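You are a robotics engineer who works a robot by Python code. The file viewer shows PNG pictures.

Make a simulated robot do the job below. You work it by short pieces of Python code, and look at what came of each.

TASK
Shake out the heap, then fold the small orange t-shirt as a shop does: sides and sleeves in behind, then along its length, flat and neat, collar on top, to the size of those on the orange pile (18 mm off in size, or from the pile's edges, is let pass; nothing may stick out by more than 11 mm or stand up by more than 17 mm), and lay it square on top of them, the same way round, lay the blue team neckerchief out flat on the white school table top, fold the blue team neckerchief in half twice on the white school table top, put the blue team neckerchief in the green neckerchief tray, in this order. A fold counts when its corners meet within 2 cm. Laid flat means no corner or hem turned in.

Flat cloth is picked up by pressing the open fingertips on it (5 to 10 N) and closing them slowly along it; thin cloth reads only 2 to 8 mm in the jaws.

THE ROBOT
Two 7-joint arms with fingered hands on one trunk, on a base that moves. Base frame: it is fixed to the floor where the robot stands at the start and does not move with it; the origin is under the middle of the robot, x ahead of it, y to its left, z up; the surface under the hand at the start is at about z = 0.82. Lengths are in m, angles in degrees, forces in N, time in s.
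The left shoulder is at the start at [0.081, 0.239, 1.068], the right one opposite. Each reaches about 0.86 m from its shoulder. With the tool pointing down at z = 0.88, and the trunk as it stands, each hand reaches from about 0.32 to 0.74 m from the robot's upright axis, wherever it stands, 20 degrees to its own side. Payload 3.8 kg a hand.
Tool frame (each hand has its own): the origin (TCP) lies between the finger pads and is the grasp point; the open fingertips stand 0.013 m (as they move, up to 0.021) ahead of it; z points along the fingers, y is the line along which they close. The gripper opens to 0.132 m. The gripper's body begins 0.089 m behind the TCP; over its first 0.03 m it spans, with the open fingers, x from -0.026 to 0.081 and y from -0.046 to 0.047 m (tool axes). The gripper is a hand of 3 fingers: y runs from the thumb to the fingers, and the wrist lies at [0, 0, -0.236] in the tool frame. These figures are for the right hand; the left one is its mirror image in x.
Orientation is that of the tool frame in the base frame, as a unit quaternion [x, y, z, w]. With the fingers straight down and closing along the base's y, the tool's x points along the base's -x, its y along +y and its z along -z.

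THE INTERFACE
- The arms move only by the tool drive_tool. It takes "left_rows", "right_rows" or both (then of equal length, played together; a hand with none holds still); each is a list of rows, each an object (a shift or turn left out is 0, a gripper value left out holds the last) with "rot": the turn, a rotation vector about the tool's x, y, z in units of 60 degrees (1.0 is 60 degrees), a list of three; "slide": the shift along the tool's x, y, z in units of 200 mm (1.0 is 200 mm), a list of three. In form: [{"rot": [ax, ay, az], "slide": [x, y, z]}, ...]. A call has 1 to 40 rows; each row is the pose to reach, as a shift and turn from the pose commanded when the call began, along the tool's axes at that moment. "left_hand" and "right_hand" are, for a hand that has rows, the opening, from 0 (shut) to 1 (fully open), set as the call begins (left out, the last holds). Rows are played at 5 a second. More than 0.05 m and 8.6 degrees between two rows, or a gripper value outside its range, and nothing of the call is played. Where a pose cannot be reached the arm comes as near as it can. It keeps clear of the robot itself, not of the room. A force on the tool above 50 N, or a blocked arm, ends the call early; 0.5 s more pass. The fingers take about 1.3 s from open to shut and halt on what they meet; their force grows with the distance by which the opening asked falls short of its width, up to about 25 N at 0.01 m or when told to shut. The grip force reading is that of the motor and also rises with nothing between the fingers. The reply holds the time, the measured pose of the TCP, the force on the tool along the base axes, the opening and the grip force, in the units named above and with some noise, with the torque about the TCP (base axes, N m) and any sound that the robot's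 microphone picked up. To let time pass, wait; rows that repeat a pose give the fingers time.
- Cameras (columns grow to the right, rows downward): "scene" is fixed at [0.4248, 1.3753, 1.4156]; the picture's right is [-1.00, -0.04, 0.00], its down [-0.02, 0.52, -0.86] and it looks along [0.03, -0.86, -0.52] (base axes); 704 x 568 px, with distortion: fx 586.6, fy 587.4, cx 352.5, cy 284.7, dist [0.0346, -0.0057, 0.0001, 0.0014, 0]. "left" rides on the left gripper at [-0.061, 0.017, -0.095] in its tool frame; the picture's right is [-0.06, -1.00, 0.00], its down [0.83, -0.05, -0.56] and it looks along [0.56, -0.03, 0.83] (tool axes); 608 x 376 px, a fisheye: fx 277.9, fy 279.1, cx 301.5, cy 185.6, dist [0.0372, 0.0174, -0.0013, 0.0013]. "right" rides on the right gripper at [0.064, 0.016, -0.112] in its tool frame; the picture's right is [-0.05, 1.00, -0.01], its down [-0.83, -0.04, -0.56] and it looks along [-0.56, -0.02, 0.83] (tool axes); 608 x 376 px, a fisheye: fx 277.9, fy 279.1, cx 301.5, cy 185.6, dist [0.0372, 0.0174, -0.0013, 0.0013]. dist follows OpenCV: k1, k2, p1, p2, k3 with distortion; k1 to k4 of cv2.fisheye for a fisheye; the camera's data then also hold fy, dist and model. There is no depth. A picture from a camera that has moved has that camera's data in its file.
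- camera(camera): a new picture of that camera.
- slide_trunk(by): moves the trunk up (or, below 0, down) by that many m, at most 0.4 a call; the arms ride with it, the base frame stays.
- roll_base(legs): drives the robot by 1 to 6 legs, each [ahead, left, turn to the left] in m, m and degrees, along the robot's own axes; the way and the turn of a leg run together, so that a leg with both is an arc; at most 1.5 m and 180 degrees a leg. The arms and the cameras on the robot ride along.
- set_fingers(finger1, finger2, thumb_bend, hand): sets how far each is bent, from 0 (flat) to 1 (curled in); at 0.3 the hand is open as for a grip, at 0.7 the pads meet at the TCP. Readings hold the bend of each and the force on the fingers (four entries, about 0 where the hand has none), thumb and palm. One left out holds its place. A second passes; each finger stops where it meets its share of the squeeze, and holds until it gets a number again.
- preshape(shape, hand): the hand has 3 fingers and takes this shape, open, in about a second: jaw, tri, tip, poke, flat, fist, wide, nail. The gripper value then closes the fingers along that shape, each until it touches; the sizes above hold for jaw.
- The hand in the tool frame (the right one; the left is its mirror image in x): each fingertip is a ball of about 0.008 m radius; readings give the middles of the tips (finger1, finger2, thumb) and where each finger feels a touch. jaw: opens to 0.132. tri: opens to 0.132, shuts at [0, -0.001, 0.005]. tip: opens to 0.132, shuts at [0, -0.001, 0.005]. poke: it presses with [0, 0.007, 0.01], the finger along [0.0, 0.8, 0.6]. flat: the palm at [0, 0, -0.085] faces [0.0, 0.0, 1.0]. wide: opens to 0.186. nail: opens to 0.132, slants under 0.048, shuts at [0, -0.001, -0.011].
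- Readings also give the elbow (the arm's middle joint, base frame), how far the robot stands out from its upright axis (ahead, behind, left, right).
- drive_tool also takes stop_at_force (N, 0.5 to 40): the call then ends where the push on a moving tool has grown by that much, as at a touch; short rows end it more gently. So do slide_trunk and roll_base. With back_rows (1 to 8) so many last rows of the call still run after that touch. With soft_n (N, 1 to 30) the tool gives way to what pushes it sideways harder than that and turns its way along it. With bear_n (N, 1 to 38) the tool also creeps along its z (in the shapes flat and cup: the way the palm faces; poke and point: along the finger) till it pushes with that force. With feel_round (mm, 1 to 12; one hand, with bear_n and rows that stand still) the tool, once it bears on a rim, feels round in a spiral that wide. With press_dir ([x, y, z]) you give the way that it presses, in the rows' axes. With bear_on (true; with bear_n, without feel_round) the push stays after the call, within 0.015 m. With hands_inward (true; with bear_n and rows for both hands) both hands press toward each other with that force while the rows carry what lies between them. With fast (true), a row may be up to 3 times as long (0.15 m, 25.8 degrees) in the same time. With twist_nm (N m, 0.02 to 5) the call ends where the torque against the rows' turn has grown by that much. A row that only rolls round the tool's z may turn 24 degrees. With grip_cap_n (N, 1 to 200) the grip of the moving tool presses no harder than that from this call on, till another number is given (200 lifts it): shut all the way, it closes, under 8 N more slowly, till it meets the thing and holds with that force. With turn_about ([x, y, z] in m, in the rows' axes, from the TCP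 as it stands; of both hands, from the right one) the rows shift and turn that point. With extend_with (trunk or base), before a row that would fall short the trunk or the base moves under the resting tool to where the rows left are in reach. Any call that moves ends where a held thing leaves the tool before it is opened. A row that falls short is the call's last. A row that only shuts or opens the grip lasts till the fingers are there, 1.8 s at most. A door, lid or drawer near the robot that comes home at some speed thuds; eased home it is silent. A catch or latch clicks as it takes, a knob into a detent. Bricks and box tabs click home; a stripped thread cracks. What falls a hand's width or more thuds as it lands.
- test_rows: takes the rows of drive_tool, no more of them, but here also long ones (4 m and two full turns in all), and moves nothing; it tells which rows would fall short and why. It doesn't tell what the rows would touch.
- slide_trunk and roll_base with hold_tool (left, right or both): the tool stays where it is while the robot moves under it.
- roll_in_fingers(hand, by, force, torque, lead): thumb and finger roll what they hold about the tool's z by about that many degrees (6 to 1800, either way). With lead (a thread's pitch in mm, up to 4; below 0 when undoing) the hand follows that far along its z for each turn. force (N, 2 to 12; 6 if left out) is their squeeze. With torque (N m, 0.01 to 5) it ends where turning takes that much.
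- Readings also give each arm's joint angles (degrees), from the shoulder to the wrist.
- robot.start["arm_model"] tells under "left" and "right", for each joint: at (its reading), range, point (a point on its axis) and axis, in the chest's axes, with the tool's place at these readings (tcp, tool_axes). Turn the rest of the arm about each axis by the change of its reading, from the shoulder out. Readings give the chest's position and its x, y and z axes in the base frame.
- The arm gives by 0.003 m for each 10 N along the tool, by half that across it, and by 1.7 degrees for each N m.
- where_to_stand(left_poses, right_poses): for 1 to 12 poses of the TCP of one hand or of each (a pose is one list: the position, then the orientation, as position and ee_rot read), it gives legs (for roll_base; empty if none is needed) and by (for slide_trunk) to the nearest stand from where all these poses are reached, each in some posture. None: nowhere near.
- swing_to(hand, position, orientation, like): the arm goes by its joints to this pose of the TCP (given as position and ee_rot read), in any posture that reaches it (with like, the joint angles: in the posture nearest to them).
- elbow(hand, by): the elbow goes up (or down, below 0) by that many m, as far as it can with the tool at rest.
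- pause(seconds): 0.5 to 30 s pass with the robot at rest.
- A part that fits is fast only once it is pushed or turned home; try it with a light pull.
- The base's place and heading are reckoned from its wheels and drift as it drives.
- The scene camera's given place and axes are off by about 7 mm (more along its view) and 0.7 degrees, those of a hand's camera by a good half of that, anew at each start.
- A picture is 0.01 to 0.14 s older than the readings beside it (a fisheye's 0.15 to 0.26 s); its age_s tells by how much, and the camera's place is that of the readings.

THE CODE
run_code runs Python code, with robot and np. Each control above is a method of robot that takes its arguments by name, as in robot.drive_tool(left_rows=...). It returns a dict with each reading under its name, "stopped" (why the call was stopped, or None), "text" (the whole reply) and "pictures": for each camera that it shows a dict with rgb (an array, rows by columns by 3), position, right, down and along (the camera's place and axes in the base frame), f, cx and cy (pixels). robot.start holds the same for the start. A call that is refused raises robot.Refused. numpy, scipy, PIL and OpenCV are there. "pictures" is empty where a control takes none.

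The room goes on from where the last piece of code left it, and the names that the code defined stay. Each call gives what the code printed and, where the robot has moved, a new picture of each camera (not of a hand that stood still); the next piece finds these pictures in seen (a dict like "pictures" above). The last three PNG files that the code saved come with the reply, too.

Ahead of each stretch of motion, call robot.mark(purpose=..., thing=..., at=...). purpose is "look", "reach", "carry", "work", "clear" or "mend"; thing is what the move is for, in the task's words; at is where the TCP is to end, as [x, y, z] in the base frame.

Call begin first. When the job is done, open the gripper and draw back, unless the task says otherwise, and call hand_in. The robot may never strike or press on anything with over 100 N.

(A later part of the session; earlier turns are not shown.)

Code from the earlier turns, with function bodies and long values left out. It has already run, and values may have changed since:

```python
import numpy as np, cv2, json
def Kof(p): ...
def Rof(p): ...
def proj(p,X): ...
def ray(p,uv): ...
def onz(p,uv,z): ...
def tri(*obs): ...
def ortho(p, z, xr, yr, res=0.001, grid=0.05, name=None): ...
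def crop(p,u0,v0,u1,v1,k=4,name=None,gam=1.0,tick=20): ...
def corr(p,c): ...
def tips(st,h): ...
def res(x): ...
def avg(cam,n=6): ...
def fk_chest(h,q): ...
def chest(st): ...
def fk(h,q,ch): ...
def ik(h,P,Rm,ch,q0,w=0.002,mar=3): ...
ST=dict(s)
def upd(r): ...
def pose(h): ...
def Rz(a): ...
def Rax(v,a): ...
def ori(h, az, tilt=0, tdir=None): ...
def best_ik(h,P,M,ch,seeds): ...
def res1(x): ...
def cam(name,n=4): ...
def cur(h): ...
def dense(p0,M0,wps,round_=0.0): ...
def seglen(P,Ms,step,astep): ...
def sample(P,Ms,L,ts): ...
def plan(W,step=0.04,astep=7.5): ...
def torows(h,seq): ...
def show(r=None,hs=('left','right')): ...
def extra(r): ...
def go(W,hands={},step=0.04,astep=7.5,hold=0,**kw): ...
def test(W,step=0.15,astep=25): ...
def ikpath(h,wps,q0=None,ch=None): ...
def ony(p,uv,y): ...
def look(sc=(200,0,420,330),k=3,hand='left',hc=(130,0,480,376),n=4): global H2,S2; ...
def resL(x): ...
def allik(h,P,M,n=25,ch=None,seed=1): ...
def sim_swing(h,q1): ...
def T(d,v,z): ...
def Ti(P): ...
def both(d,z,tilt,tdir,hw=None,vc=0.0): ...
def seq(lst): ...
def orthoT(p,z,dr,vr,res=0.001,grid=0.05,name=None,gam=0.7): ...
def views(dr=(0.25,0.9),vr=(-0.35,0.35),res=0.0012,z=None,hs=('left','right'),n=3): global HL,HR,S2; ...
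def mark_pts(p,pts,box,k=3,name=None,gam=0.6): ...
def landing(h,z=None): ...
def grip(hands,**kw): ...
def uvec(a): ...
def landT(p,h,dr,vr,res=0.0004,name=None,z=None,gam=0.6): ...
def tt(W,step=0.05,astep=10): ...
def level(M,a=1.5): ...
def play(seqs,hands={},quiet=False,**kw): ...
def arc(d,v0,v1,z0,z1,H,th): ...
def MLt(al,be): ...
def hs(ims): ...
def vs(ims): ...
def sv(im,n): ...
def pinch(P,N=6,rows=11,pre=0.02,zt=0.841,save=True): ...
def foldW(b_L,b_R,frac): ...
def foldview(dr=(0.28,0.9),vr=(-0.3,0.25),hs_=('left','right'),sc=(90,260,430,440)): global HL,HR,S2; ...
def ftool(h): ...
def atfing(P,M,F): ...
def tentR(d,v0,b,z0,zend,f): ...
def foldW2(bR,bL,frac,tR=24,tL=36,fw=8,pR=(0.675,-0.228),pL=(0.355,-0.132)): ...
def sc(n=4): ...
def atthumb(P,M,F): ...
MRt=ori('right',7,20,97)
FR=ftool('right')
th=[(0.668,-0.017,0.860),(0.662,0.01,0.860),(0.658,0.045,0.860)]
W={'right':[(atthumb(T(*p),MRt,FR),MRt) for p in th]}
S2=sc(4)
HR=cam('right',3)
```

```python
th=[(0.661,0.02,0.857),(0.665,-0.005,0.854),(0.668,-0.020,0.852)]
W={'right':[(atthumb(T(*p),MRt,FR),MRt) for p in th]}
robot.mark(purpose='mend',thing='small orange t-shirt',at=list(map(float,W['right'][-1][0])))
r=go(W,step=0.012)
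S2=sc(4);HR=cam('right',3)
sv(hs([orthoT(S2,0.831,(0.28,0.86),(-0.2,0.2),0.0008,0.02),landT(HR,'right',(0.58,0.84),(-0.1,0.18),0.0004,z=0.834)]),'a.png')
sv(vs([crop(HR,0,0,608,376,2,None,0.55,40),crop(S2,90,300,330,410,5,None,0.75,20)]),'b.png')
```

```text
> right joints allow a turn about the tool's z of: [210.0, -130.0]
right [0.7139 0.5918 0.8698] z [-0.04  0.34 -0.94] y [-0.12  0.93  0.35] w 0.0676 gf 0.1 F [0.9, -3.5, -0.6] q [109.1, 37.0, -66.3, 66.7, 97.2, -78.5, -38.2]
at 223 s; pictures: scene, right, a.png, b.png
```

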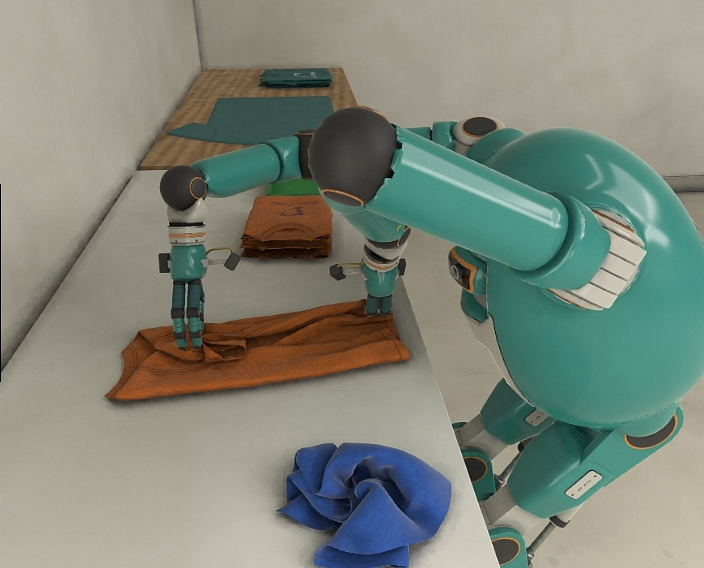

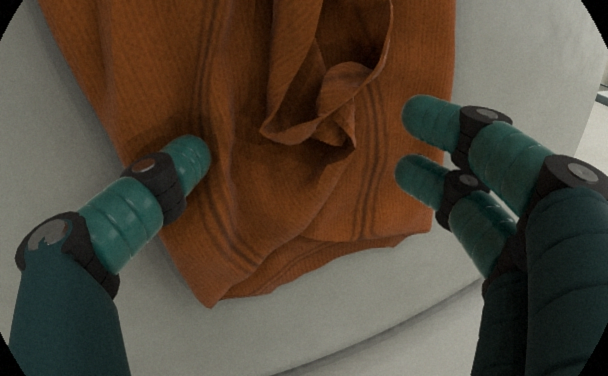

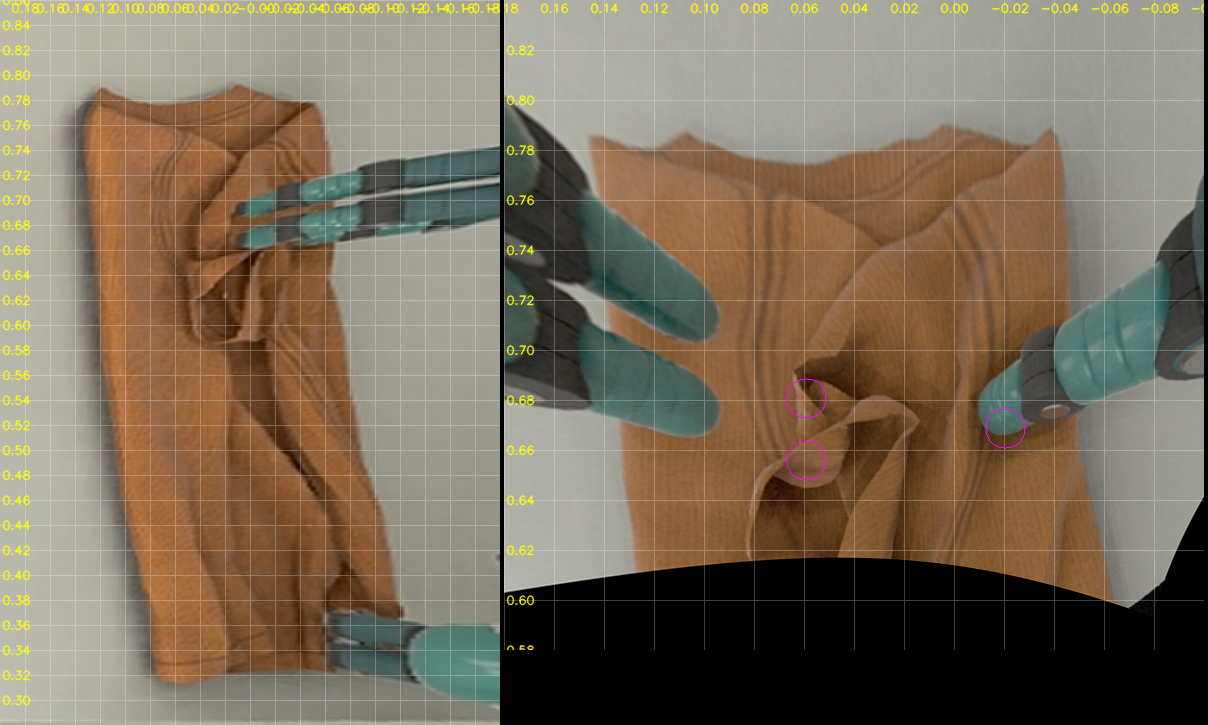

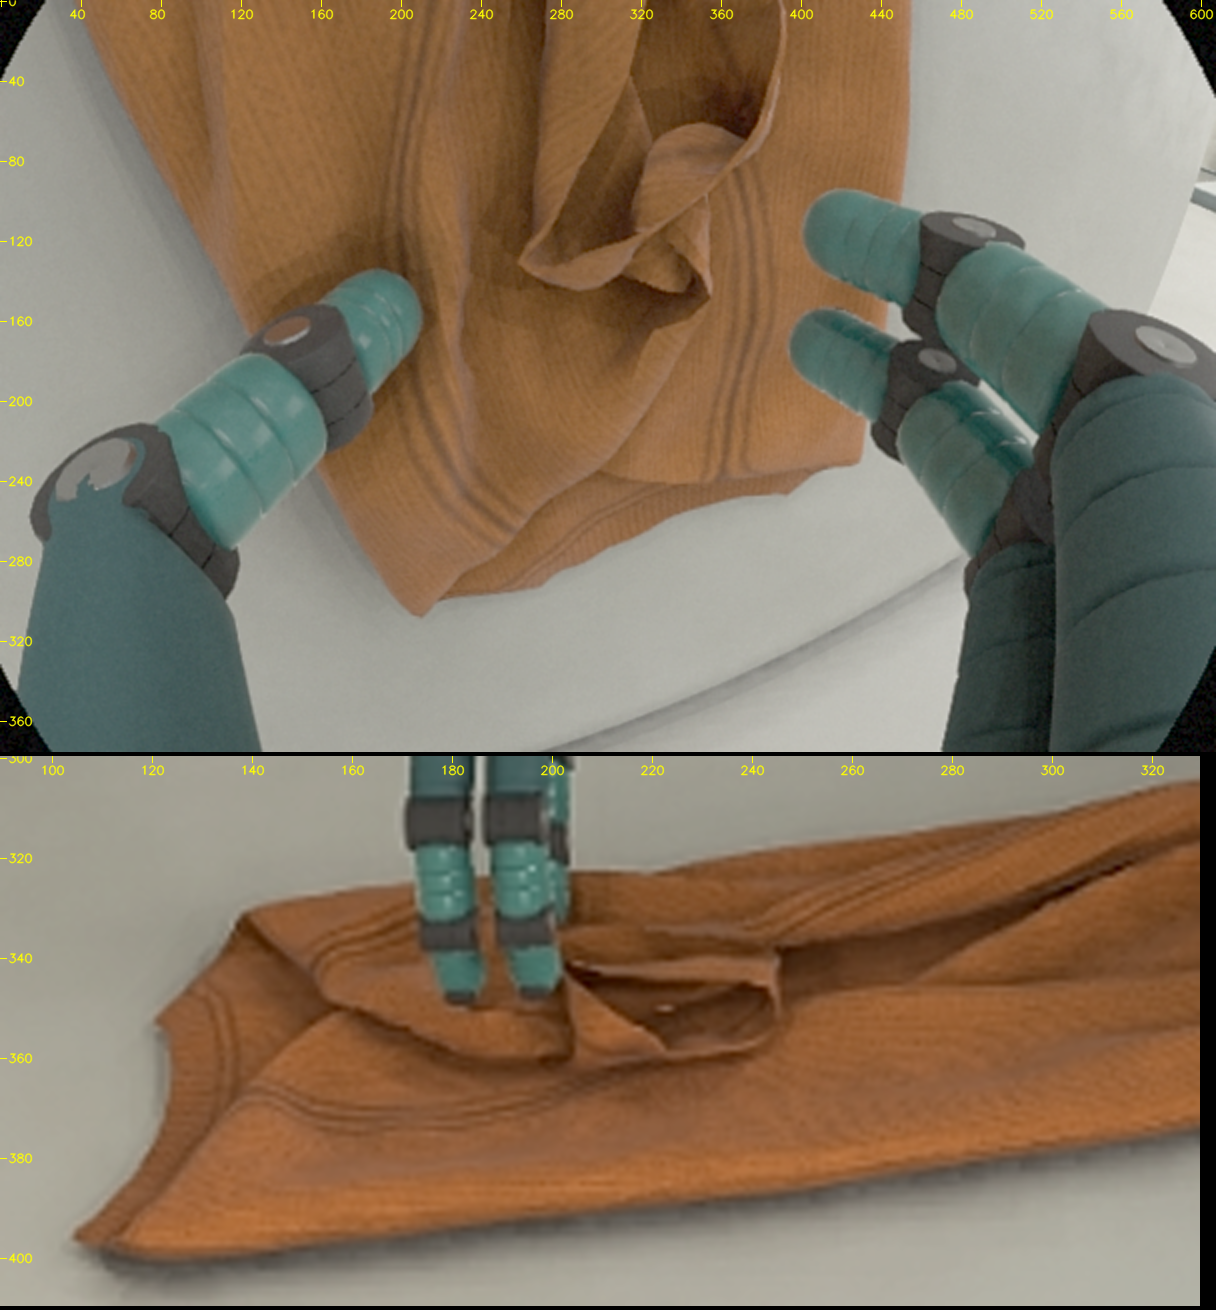

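```python
print(ST['right_bend'],ST['left_bend'])
X,e=tri((HR,(260,131)),(S2,(203,341)));print(Ti(X),e)
MRa=ori('right',15,12,105)
Fc=np.array([[0.012,0.012,0.005],[-0.012,0.012,0.005],[0,-0.013,0.004]])
W={'right':[(atthumb(T(0.668,-0.020,0.885),MRt,FR),MRt)]}
robot.mark(purpose='mend',thing='small orange t-shirt',at=list(map(float,atthumb(T(0.662,-0.024,0.84),MRa,Fc))))
r=go(W,step=0.02,quiet=True)
W={'right':[(atthumb(T(0.662,-0.026,0.882),MRa,Fc),MRa)]}
r=go(W,hands={'right':0.008},step=0.01)
FR=ftool('right');print(FR,ST['right_bend'])
S2=sc(4);HR=cam('right',3)
sv(hs([orthoT(S2,0.831,(0.28,0.86),(-0.2,0.2),0.0008,0.02),landT(HR,'right',(0.58,0.84),(-0.1,0.18),0.0004,z=0.845)]),'a.png')
sv(vs([crop(HR,0,0,608,376,2,None,0.55,40),crop(S2,90,300,330,410,5,None,0.75,20)]),'b.png')
```

```text
[0.5, 0.49, 0.49] [0.71, 0.72, 0.7]
[0.6604 0.012  0.848 ] [0.0054, 0.0054]
  > right joints allow a turn about the tool's z of: [210.0, -130.0]
  > right joints allow a turn about the tool's z of: [220.0, -120.0]
right [0.7106 0.5583 0.8886] z [-0.05  0.2  -0.98] y [-0.25  0.94  0.21] w 0.0143 gf 2.0 F [1.0, -2.2, 0.1] q [113.3, 38.2, -69.0, 66.5, 97.6, -86.6, -44.7]
[[ 0.0114  0.013   0.0043]
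 [-0.0119  0.012   0.0034]
 [-0.0004 -0.0124  0.0021]] [0.68, 0.68, 0.67]
at 225 s; pictures: scene, right, a.png, b.png
```

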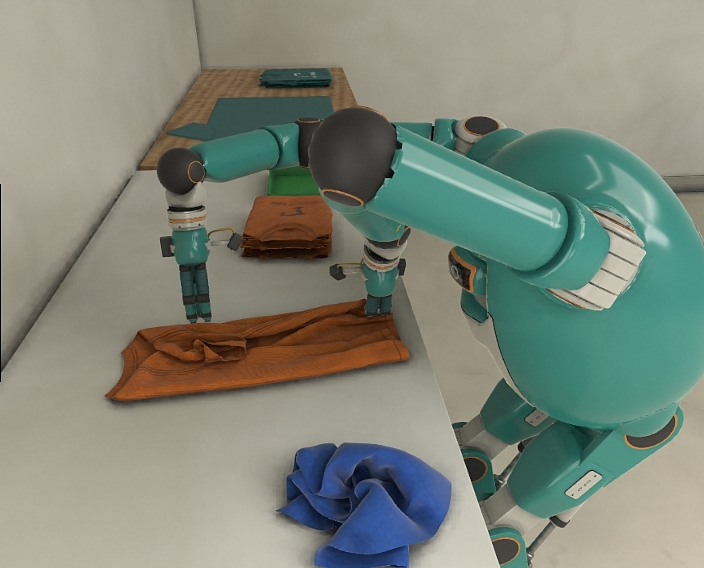

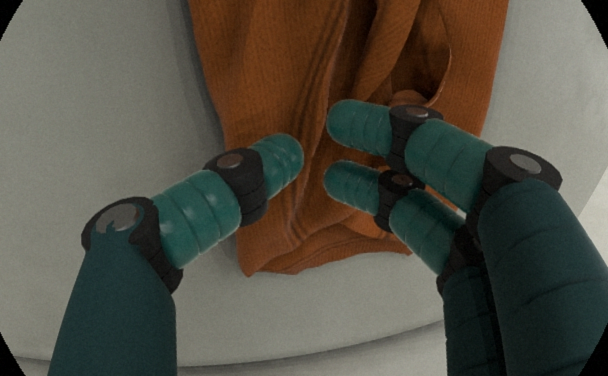

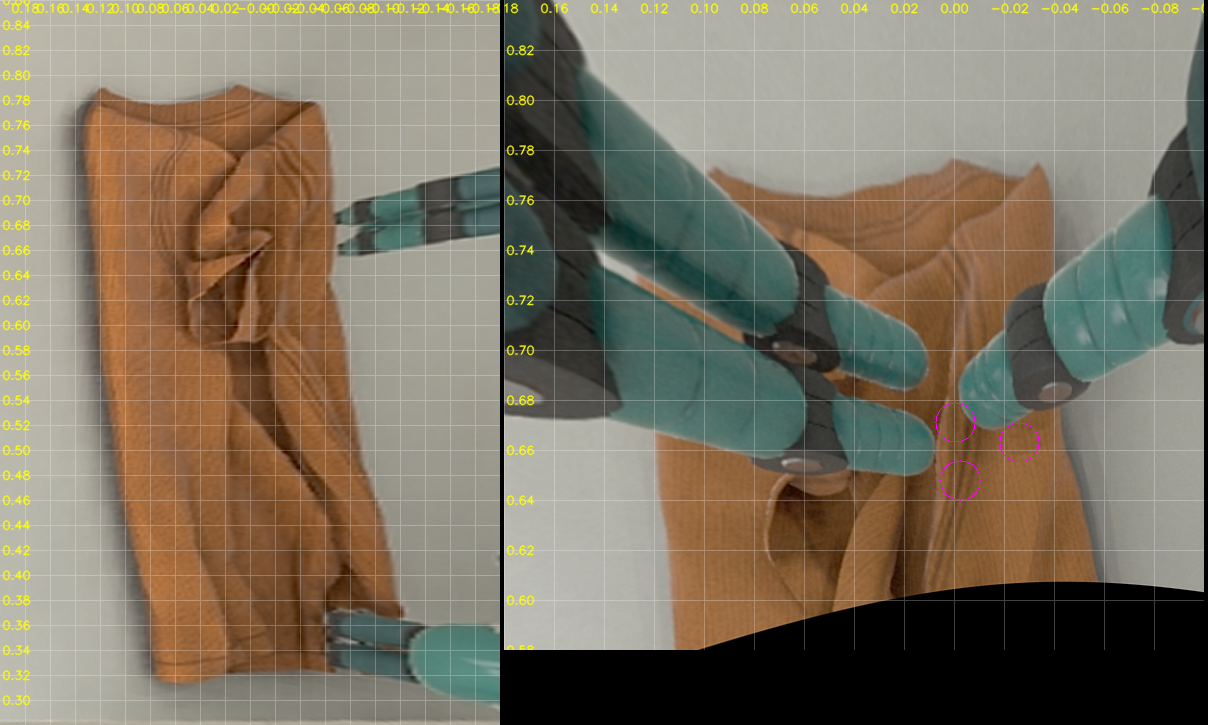

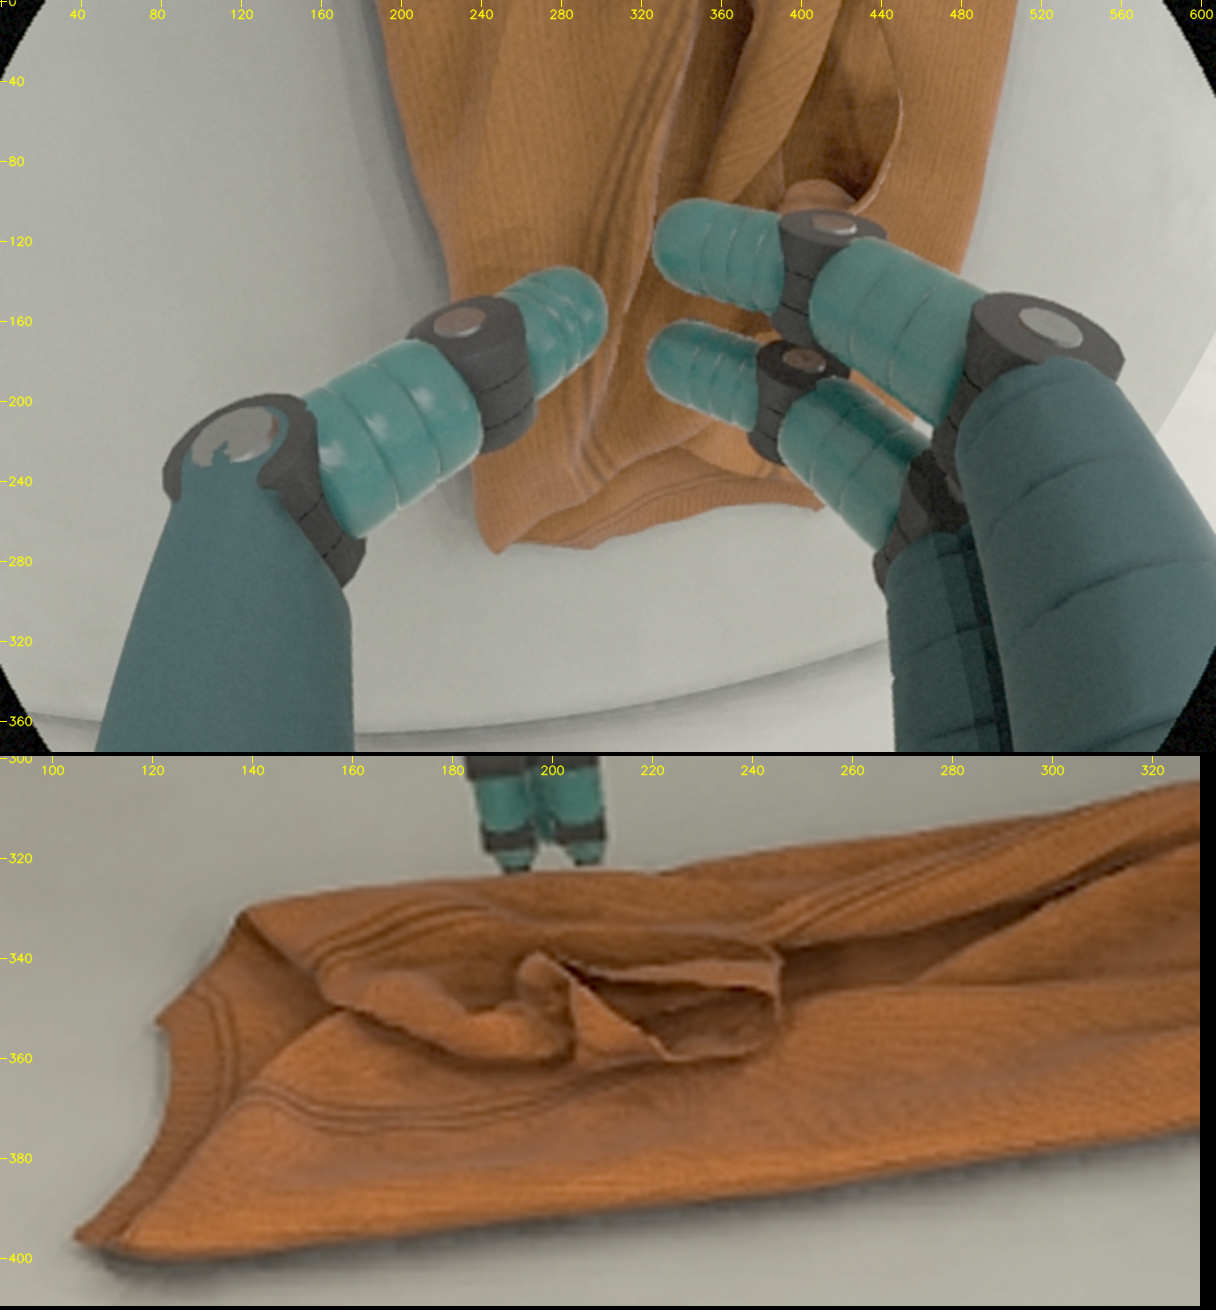

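```python
MRa=ori('right',15,15,105)
Fc=np.array([[0.012,0.012,0.005],[-0.012,0.012,0.005],[0,-0.013,0.004]])
W={'right':[(atthumb(T(0.668,-0.020,0.856),MRa,Fc),MRa)]}
r=go(W,step=0.02,quiet=True)
r=go({'right':[(atthumb(T(0.668,-0.020,0.834),MRa,Fc),MRa)]},step=0.004,stop_at_force=3)
print([Ti(t) for t in tips(ST,'right')],ST['right_finger forces'],ST['right_bend'])
HR=cam('right',3);sv(crop(HR,0,0,608,376,2,None,0.55,40),'b.png')
```

```text
> right joints allow a turn about the tool's z of: [220.0, -120.0]
  > right joints allow a turn about the tool's z of: [220.0, -120.0]
  > stopped in row 6 (right hand): the force on the tool changed by as much as was asked; the commanded pose now lies on the row's line, as far along as the tool got
STOPPED: stopped in row 6 (right hand): the force on the tool changed by as much as was asked; the commanded pose now lies on the row's line, as far along as the tool got
right [0.7151 0.5651 0.8473] z [-0.07  0.25 -0.97] y [-0.25  0.93  0.26] w 0.0084 gf 0.0 F [0.0, 0.3, 2.4] q [108.7, 36.6, -68.3, 64.3, 96.3, -82.5, -47.6]
[array([0.6528, 0.0028, 0.8459]), array([0.6763, 0.0068, 0.8454]), array([ 0.6677, -0.0184,  0.8405])] [0.1, 0.0, 0.0, 0.0, 0.1, 0.1] [0.68, 0.68, 0.67]
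at 228 s; pictures: scene, right, b.png
```

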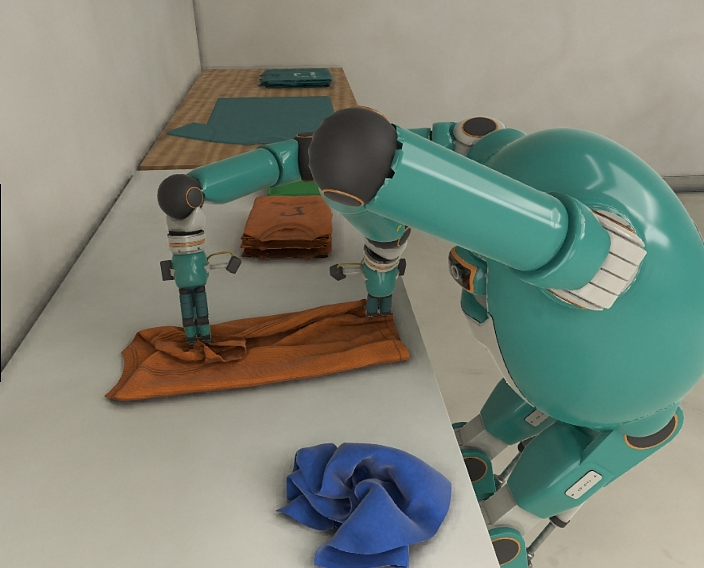

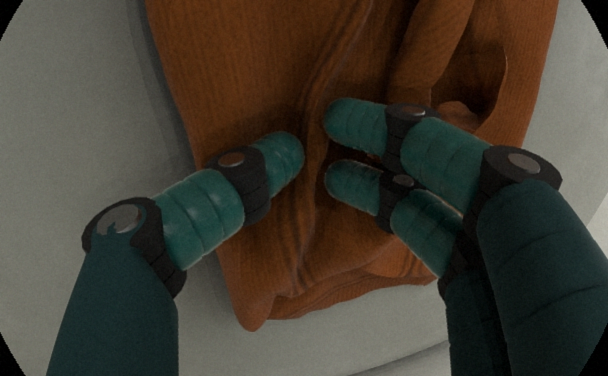

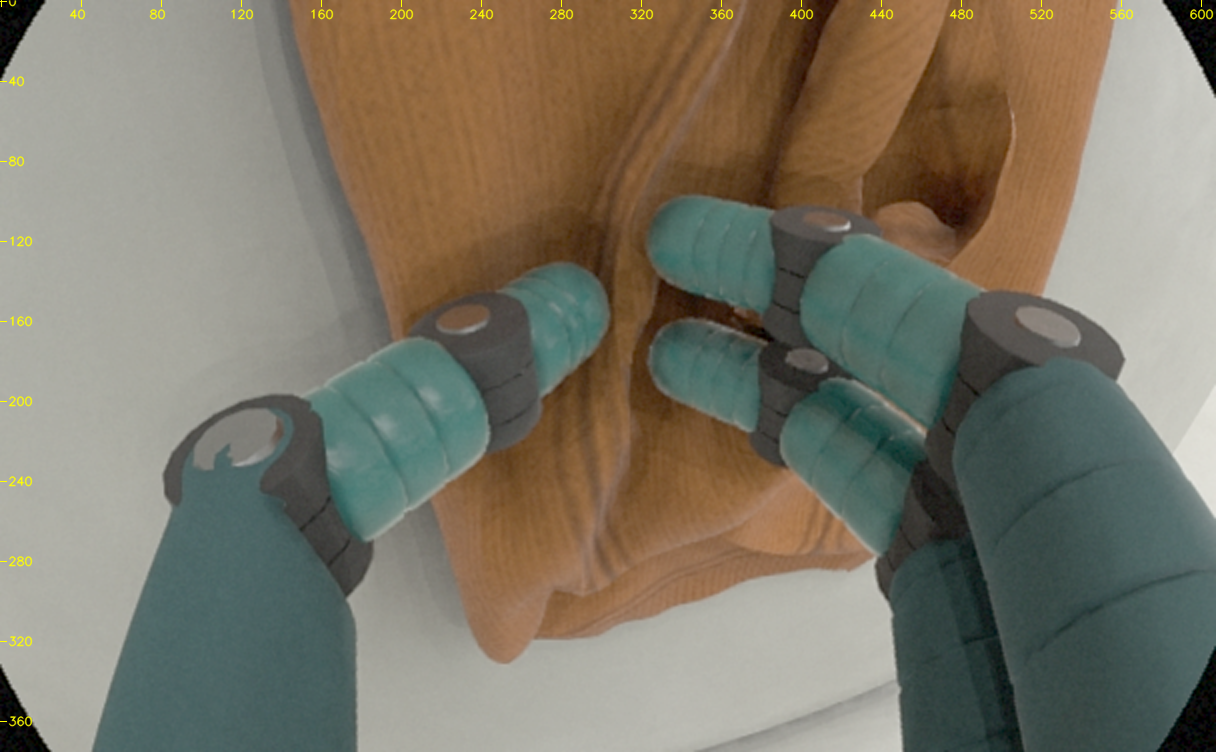

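```python
robot.mark(purpose='work',thing='small orange t-shirt',at=list(map(float,pose('right')[0])))
r=upd(robot.set_fingers(hand='right',finger1=0.5,finger2=0.5))
print([Ti(t) for t in tips(ST,'right')],ST['right_ft_force'])
HR=cam('right',3);a=crop(HR,100,0,608,376,1,None,0.55,40)
FR=ftool('right');Pth=np.array(tips(ST,'right'))[2]-np.array([0,0,0.001])
MRb=ori('right',15,6,105)
r=go({'right':[(atthumb(Pth,MRb,FR),MRb)]},astep=4)
print([Ti(t) for t in tips(ST,'right')],ST['right_ft_force'])
r=upd(robot.set_fingers(hand='right',finger1=0.2,finger2=0.2))
print([Ti(t) for t in tips(ST,'right')],ST['right_ft_force'])
HR=cam('right',3);S2=sc(3);sv(vs([hs([a,crop(HR,0,0,608,376,1,None,0.55,40)]),crop(S2,90,300,330,410,5,None,0.75,20)]),'b.png')
```

```text
[array([0.6483, 0.0297, 0.8531]), array([0.6728, 0.0323, 0.8536]), array([ 0.6676, -0.0183,  0.8407])] [-0.4, 0.8, 2.7]
  > right joints allow a turn about the tool's z of: [210.0, -120.0]
right [0.7148 0.566  0.8457] z [-0.02  0.1  -0.99] y [-0.26  0.96  0.1 ] w 0.0397 gf 0.0 F [-0.4, 1.1, 3.0] q [112.2, 32.8, -72.1, 62.3, 92.2, -86.4, -44.4]
[array([0.6481, 0.0313, 0.8453]), array([0.673 , 0.0355, 0.845 ]), array([ 0.6676, -0.0184,  0.8405])] [-0.4, 1.1, 3.0]
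[array([0.6436, 0.0653, 0.8499]), array([0.6674, 0.0665, 0.8492]), array([ 0.6676, -0.0183,  0.8402])] [-0.3, 0.5, 3.9]
at 231 s; pictures: scene, right, b.png
```

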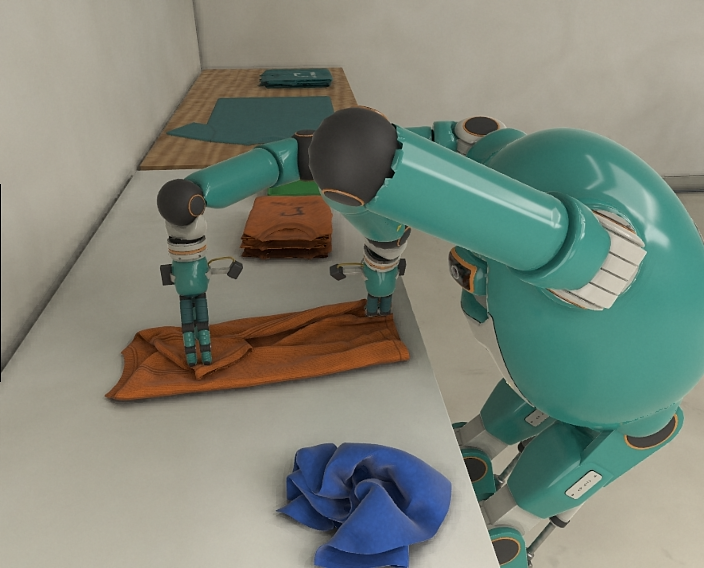

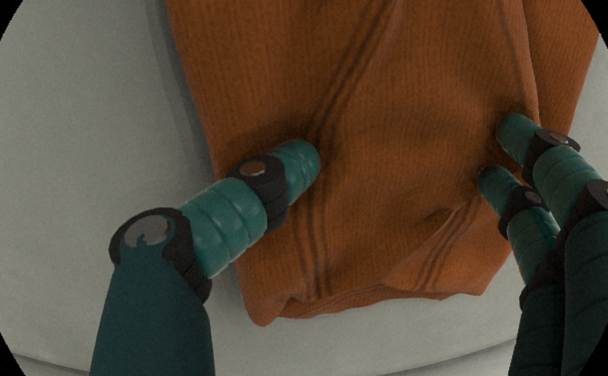

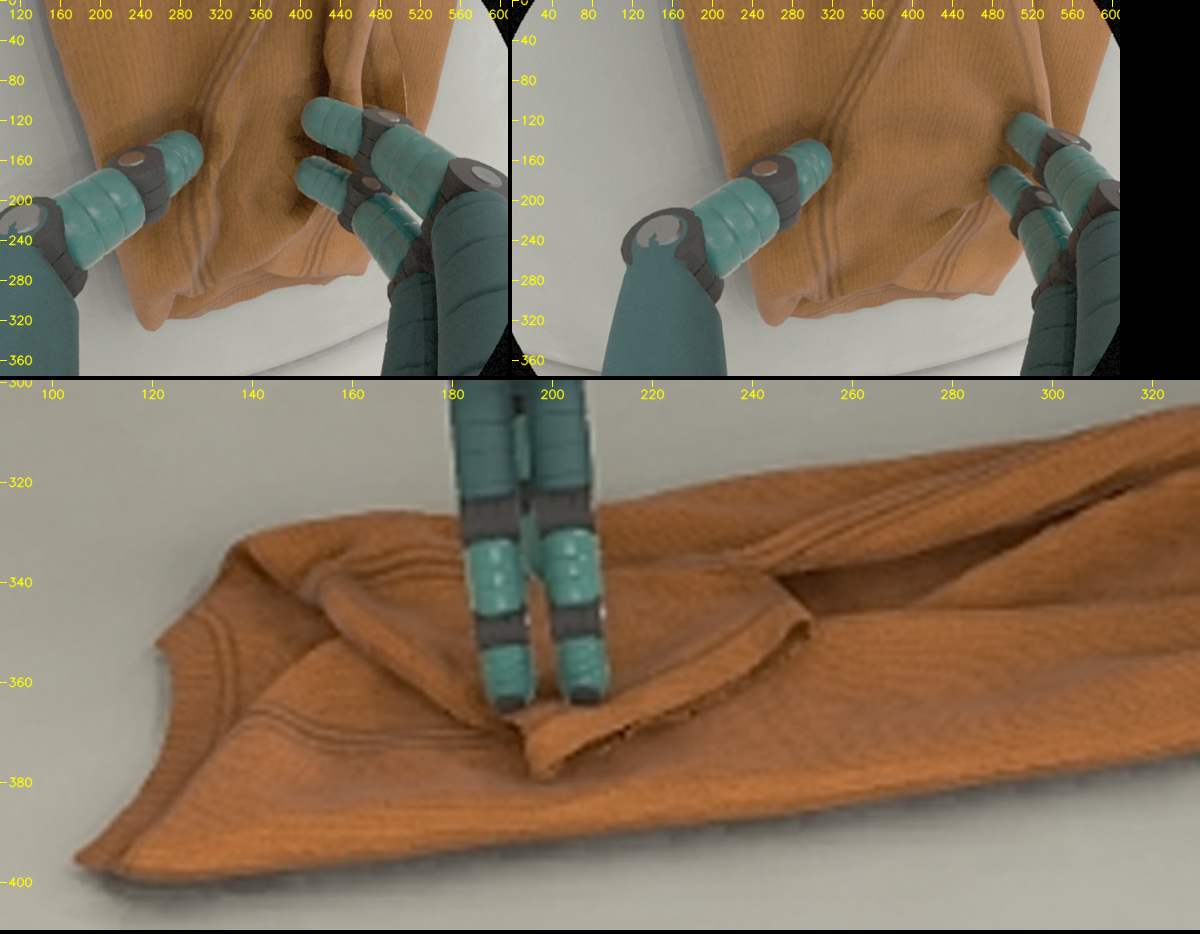

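```python
robot.mark(purpose='work',thing='small orange t-shirt',at=list(map(float,T(0.362,-0.085,0.875))))
r=grip({'left':0.03},grip_cap_n=200)
MLt=ori('left',193,16,103)
W={'left':[(T(0.359,-0.070,0.872),ori('left',189,15,-83)),(T(0.364,-0.088,0.885),MLt)]}
t=tt(W);print(t)
if 'every' in t[0]: r=go(W,hands={'left':0.066},step=0.02)
FL=ftool('left');print(FL,[Ti(t) for t in tips(ST,'left')])
HL=cam('left',3);S2=sc(3)
sv(hs([orthoT(S2,0.831,(0.28,0.86),(-0.2,0.2),0.0008,0.02),landT(HL,'left',(0.26,0.46),(-0.18,0.1),0.0004,z=0.834)]),'a.png')
sv(vs([crop(HL,0,0,608,376,2,None,0.55,40),crop(S2,200,280,440,390,5,None,0.75,20)]),'b.png')
```

```text
> left joints allow a turn about the tool's z of: [280.0, -140.0]
left [0.4158 0.4686 0.8534] z [ 0.06 -0.47 -0.88] y [-0.11  0.87 -0.47] w 0.0315 gf 0.1 F [-0.2, 0.2, -0.3] q [143.6, 43.5, -111.5, 136.2, -107.6, 28.1, 42.2]
['every row is in reach']
  > left joints allow a turn about the tool's z of: [200.0, -170.0]
left [0.4245 0.4493 0.8858] z [-0.06  0.27 -0.96] y [-0.22  0.94  0.27] w 0.0653 gf 0.0 F [-0.3, 0.4, -0.2] q [154.3, 14.8, -104.2, 99.3, -50.4, 71.7, 13.0]
[[-0.0122  0.0401  0.0048]
 [ 0.0123  0.0417  0.0052]
 [-0.0008 -0.0422  0.0043]] [array([ 0.3717, -0.0469,  0.8921]), array([ 0.3471, -0.0479,  0.8922]), array([ 0.3686, -0.127 ,  0.8701])]
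at 234 s; pictures: scene, right, left, a.png, b.png
```

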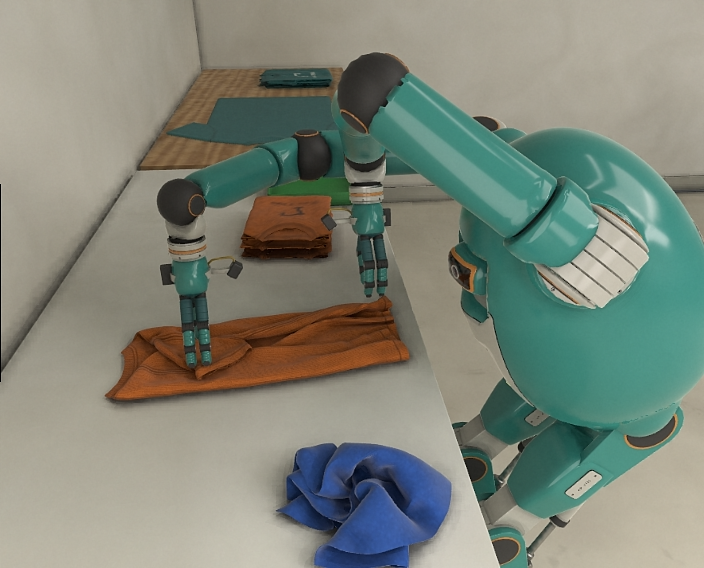

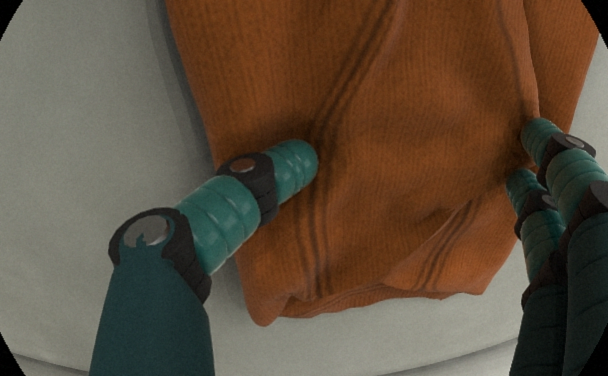

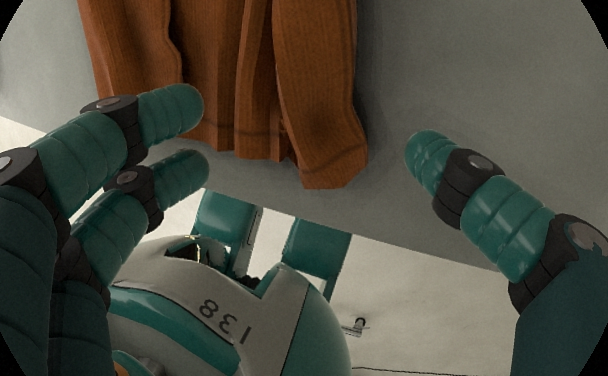

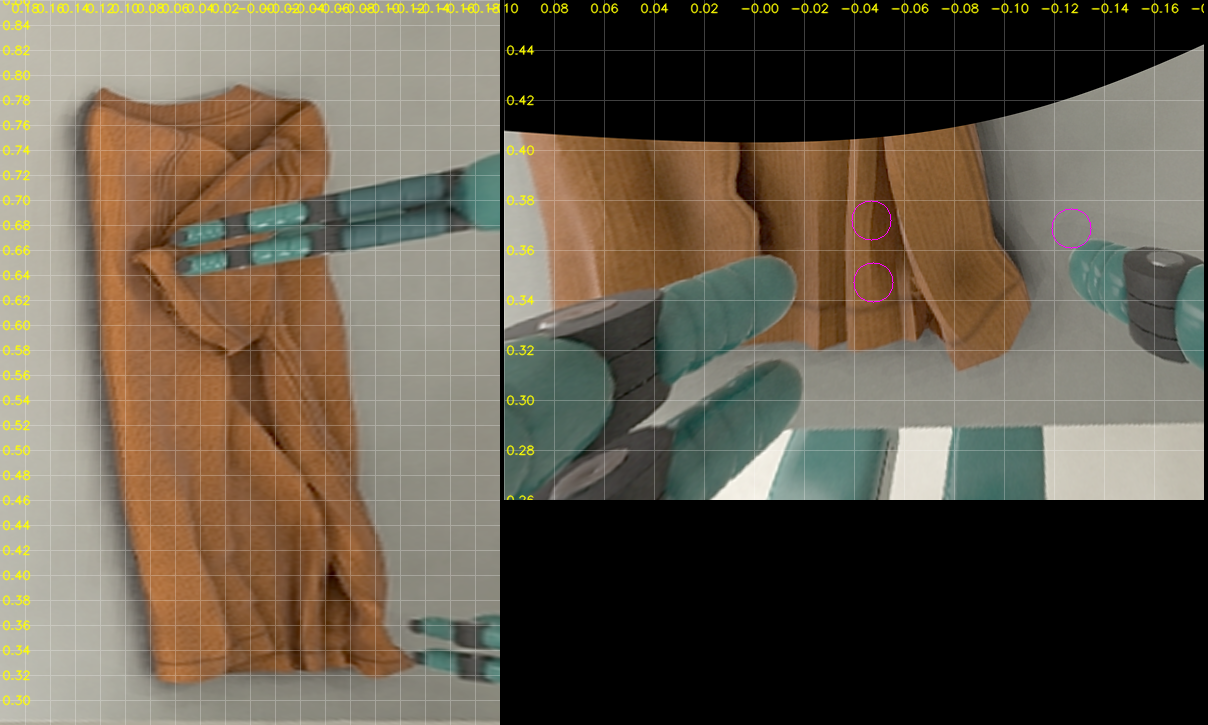

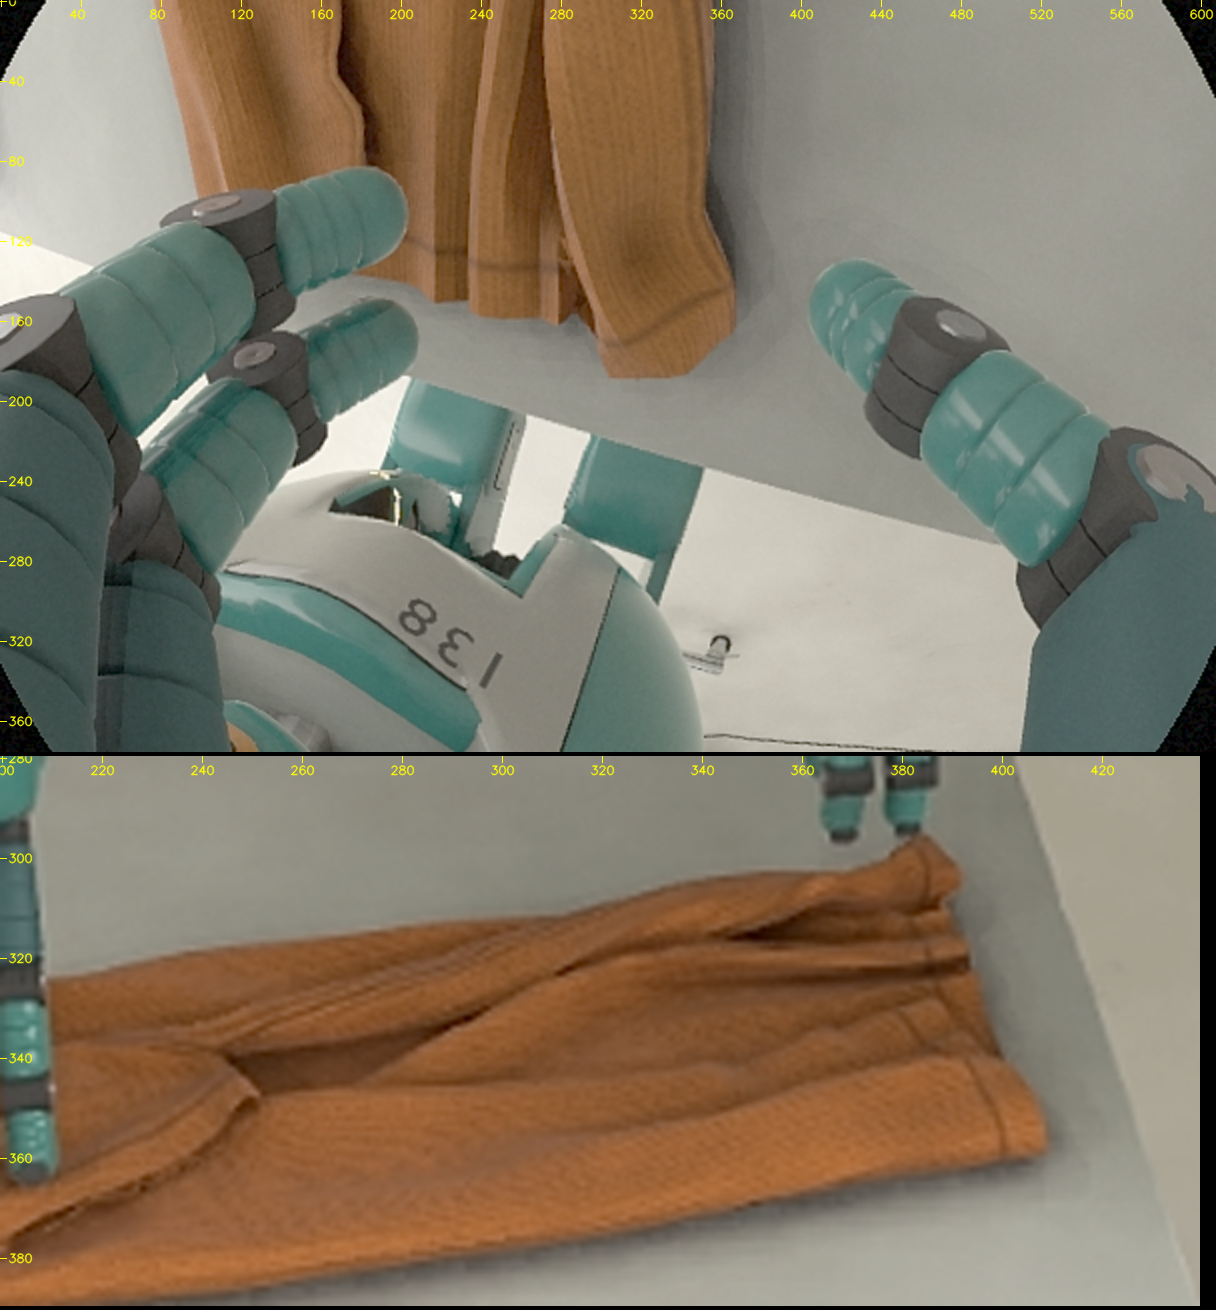

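```python
th=[(0.362,-0.122,0.850),(0.360,-0.118,0.836),(0.358,-0.100,0.837),(0.357,-0.087,0.848),(0.356,-0.070,0.858)]
W={'left':[(atthumb(T(*p),MLt,FL),MLt) for p in th]}
t=tt(W);print(t)
robot.mark(purpose='work',thing='small orange t-shirt',at=list(map(float,W['left'][-1][0])))
if 'every' in t[0]: r=go(W,step=0.01)
print([Ti(t) for t in tips(ST,'left')])
HL=cam('left',3);S2=sc(3)
sv(hs([orthoT(S2,0.831,(0.28,0.86),(-0.2,0.2),0.0008,0.02),landT(HL,'left',(0.26,0.46),(-0.18,0.1),0.0004,z=0.834)]),'a.png')
sv(vs([crop(HL,0,0,608,376,2,None,0.55,40),crop(S2,200,280,440,390,5,None,0.75,20)]),'b.png')
```

```text
['every row is in reach']
  > left joints allow a turn about the tool's z of: [200.0, -170.0]
left [0.405  0.5041 0.8737] z [-0.06  0.27 -0.96] y [-0.22  0.94  0.28] w 0.0653 gf 0.0 F [0.4, 0.3, 0.2] q [153.2, 22.4, -105.0, 112.9, -55.6, 68.2, 18.8]
[array([0.359 , 0.0098, 0.8803]), array([0.3345, 0.0089, 0.8803]), array([ 0.3559, -0.0701,  0.8578])]
at 237 s; pictures: scene, left, a.png, b.png
```

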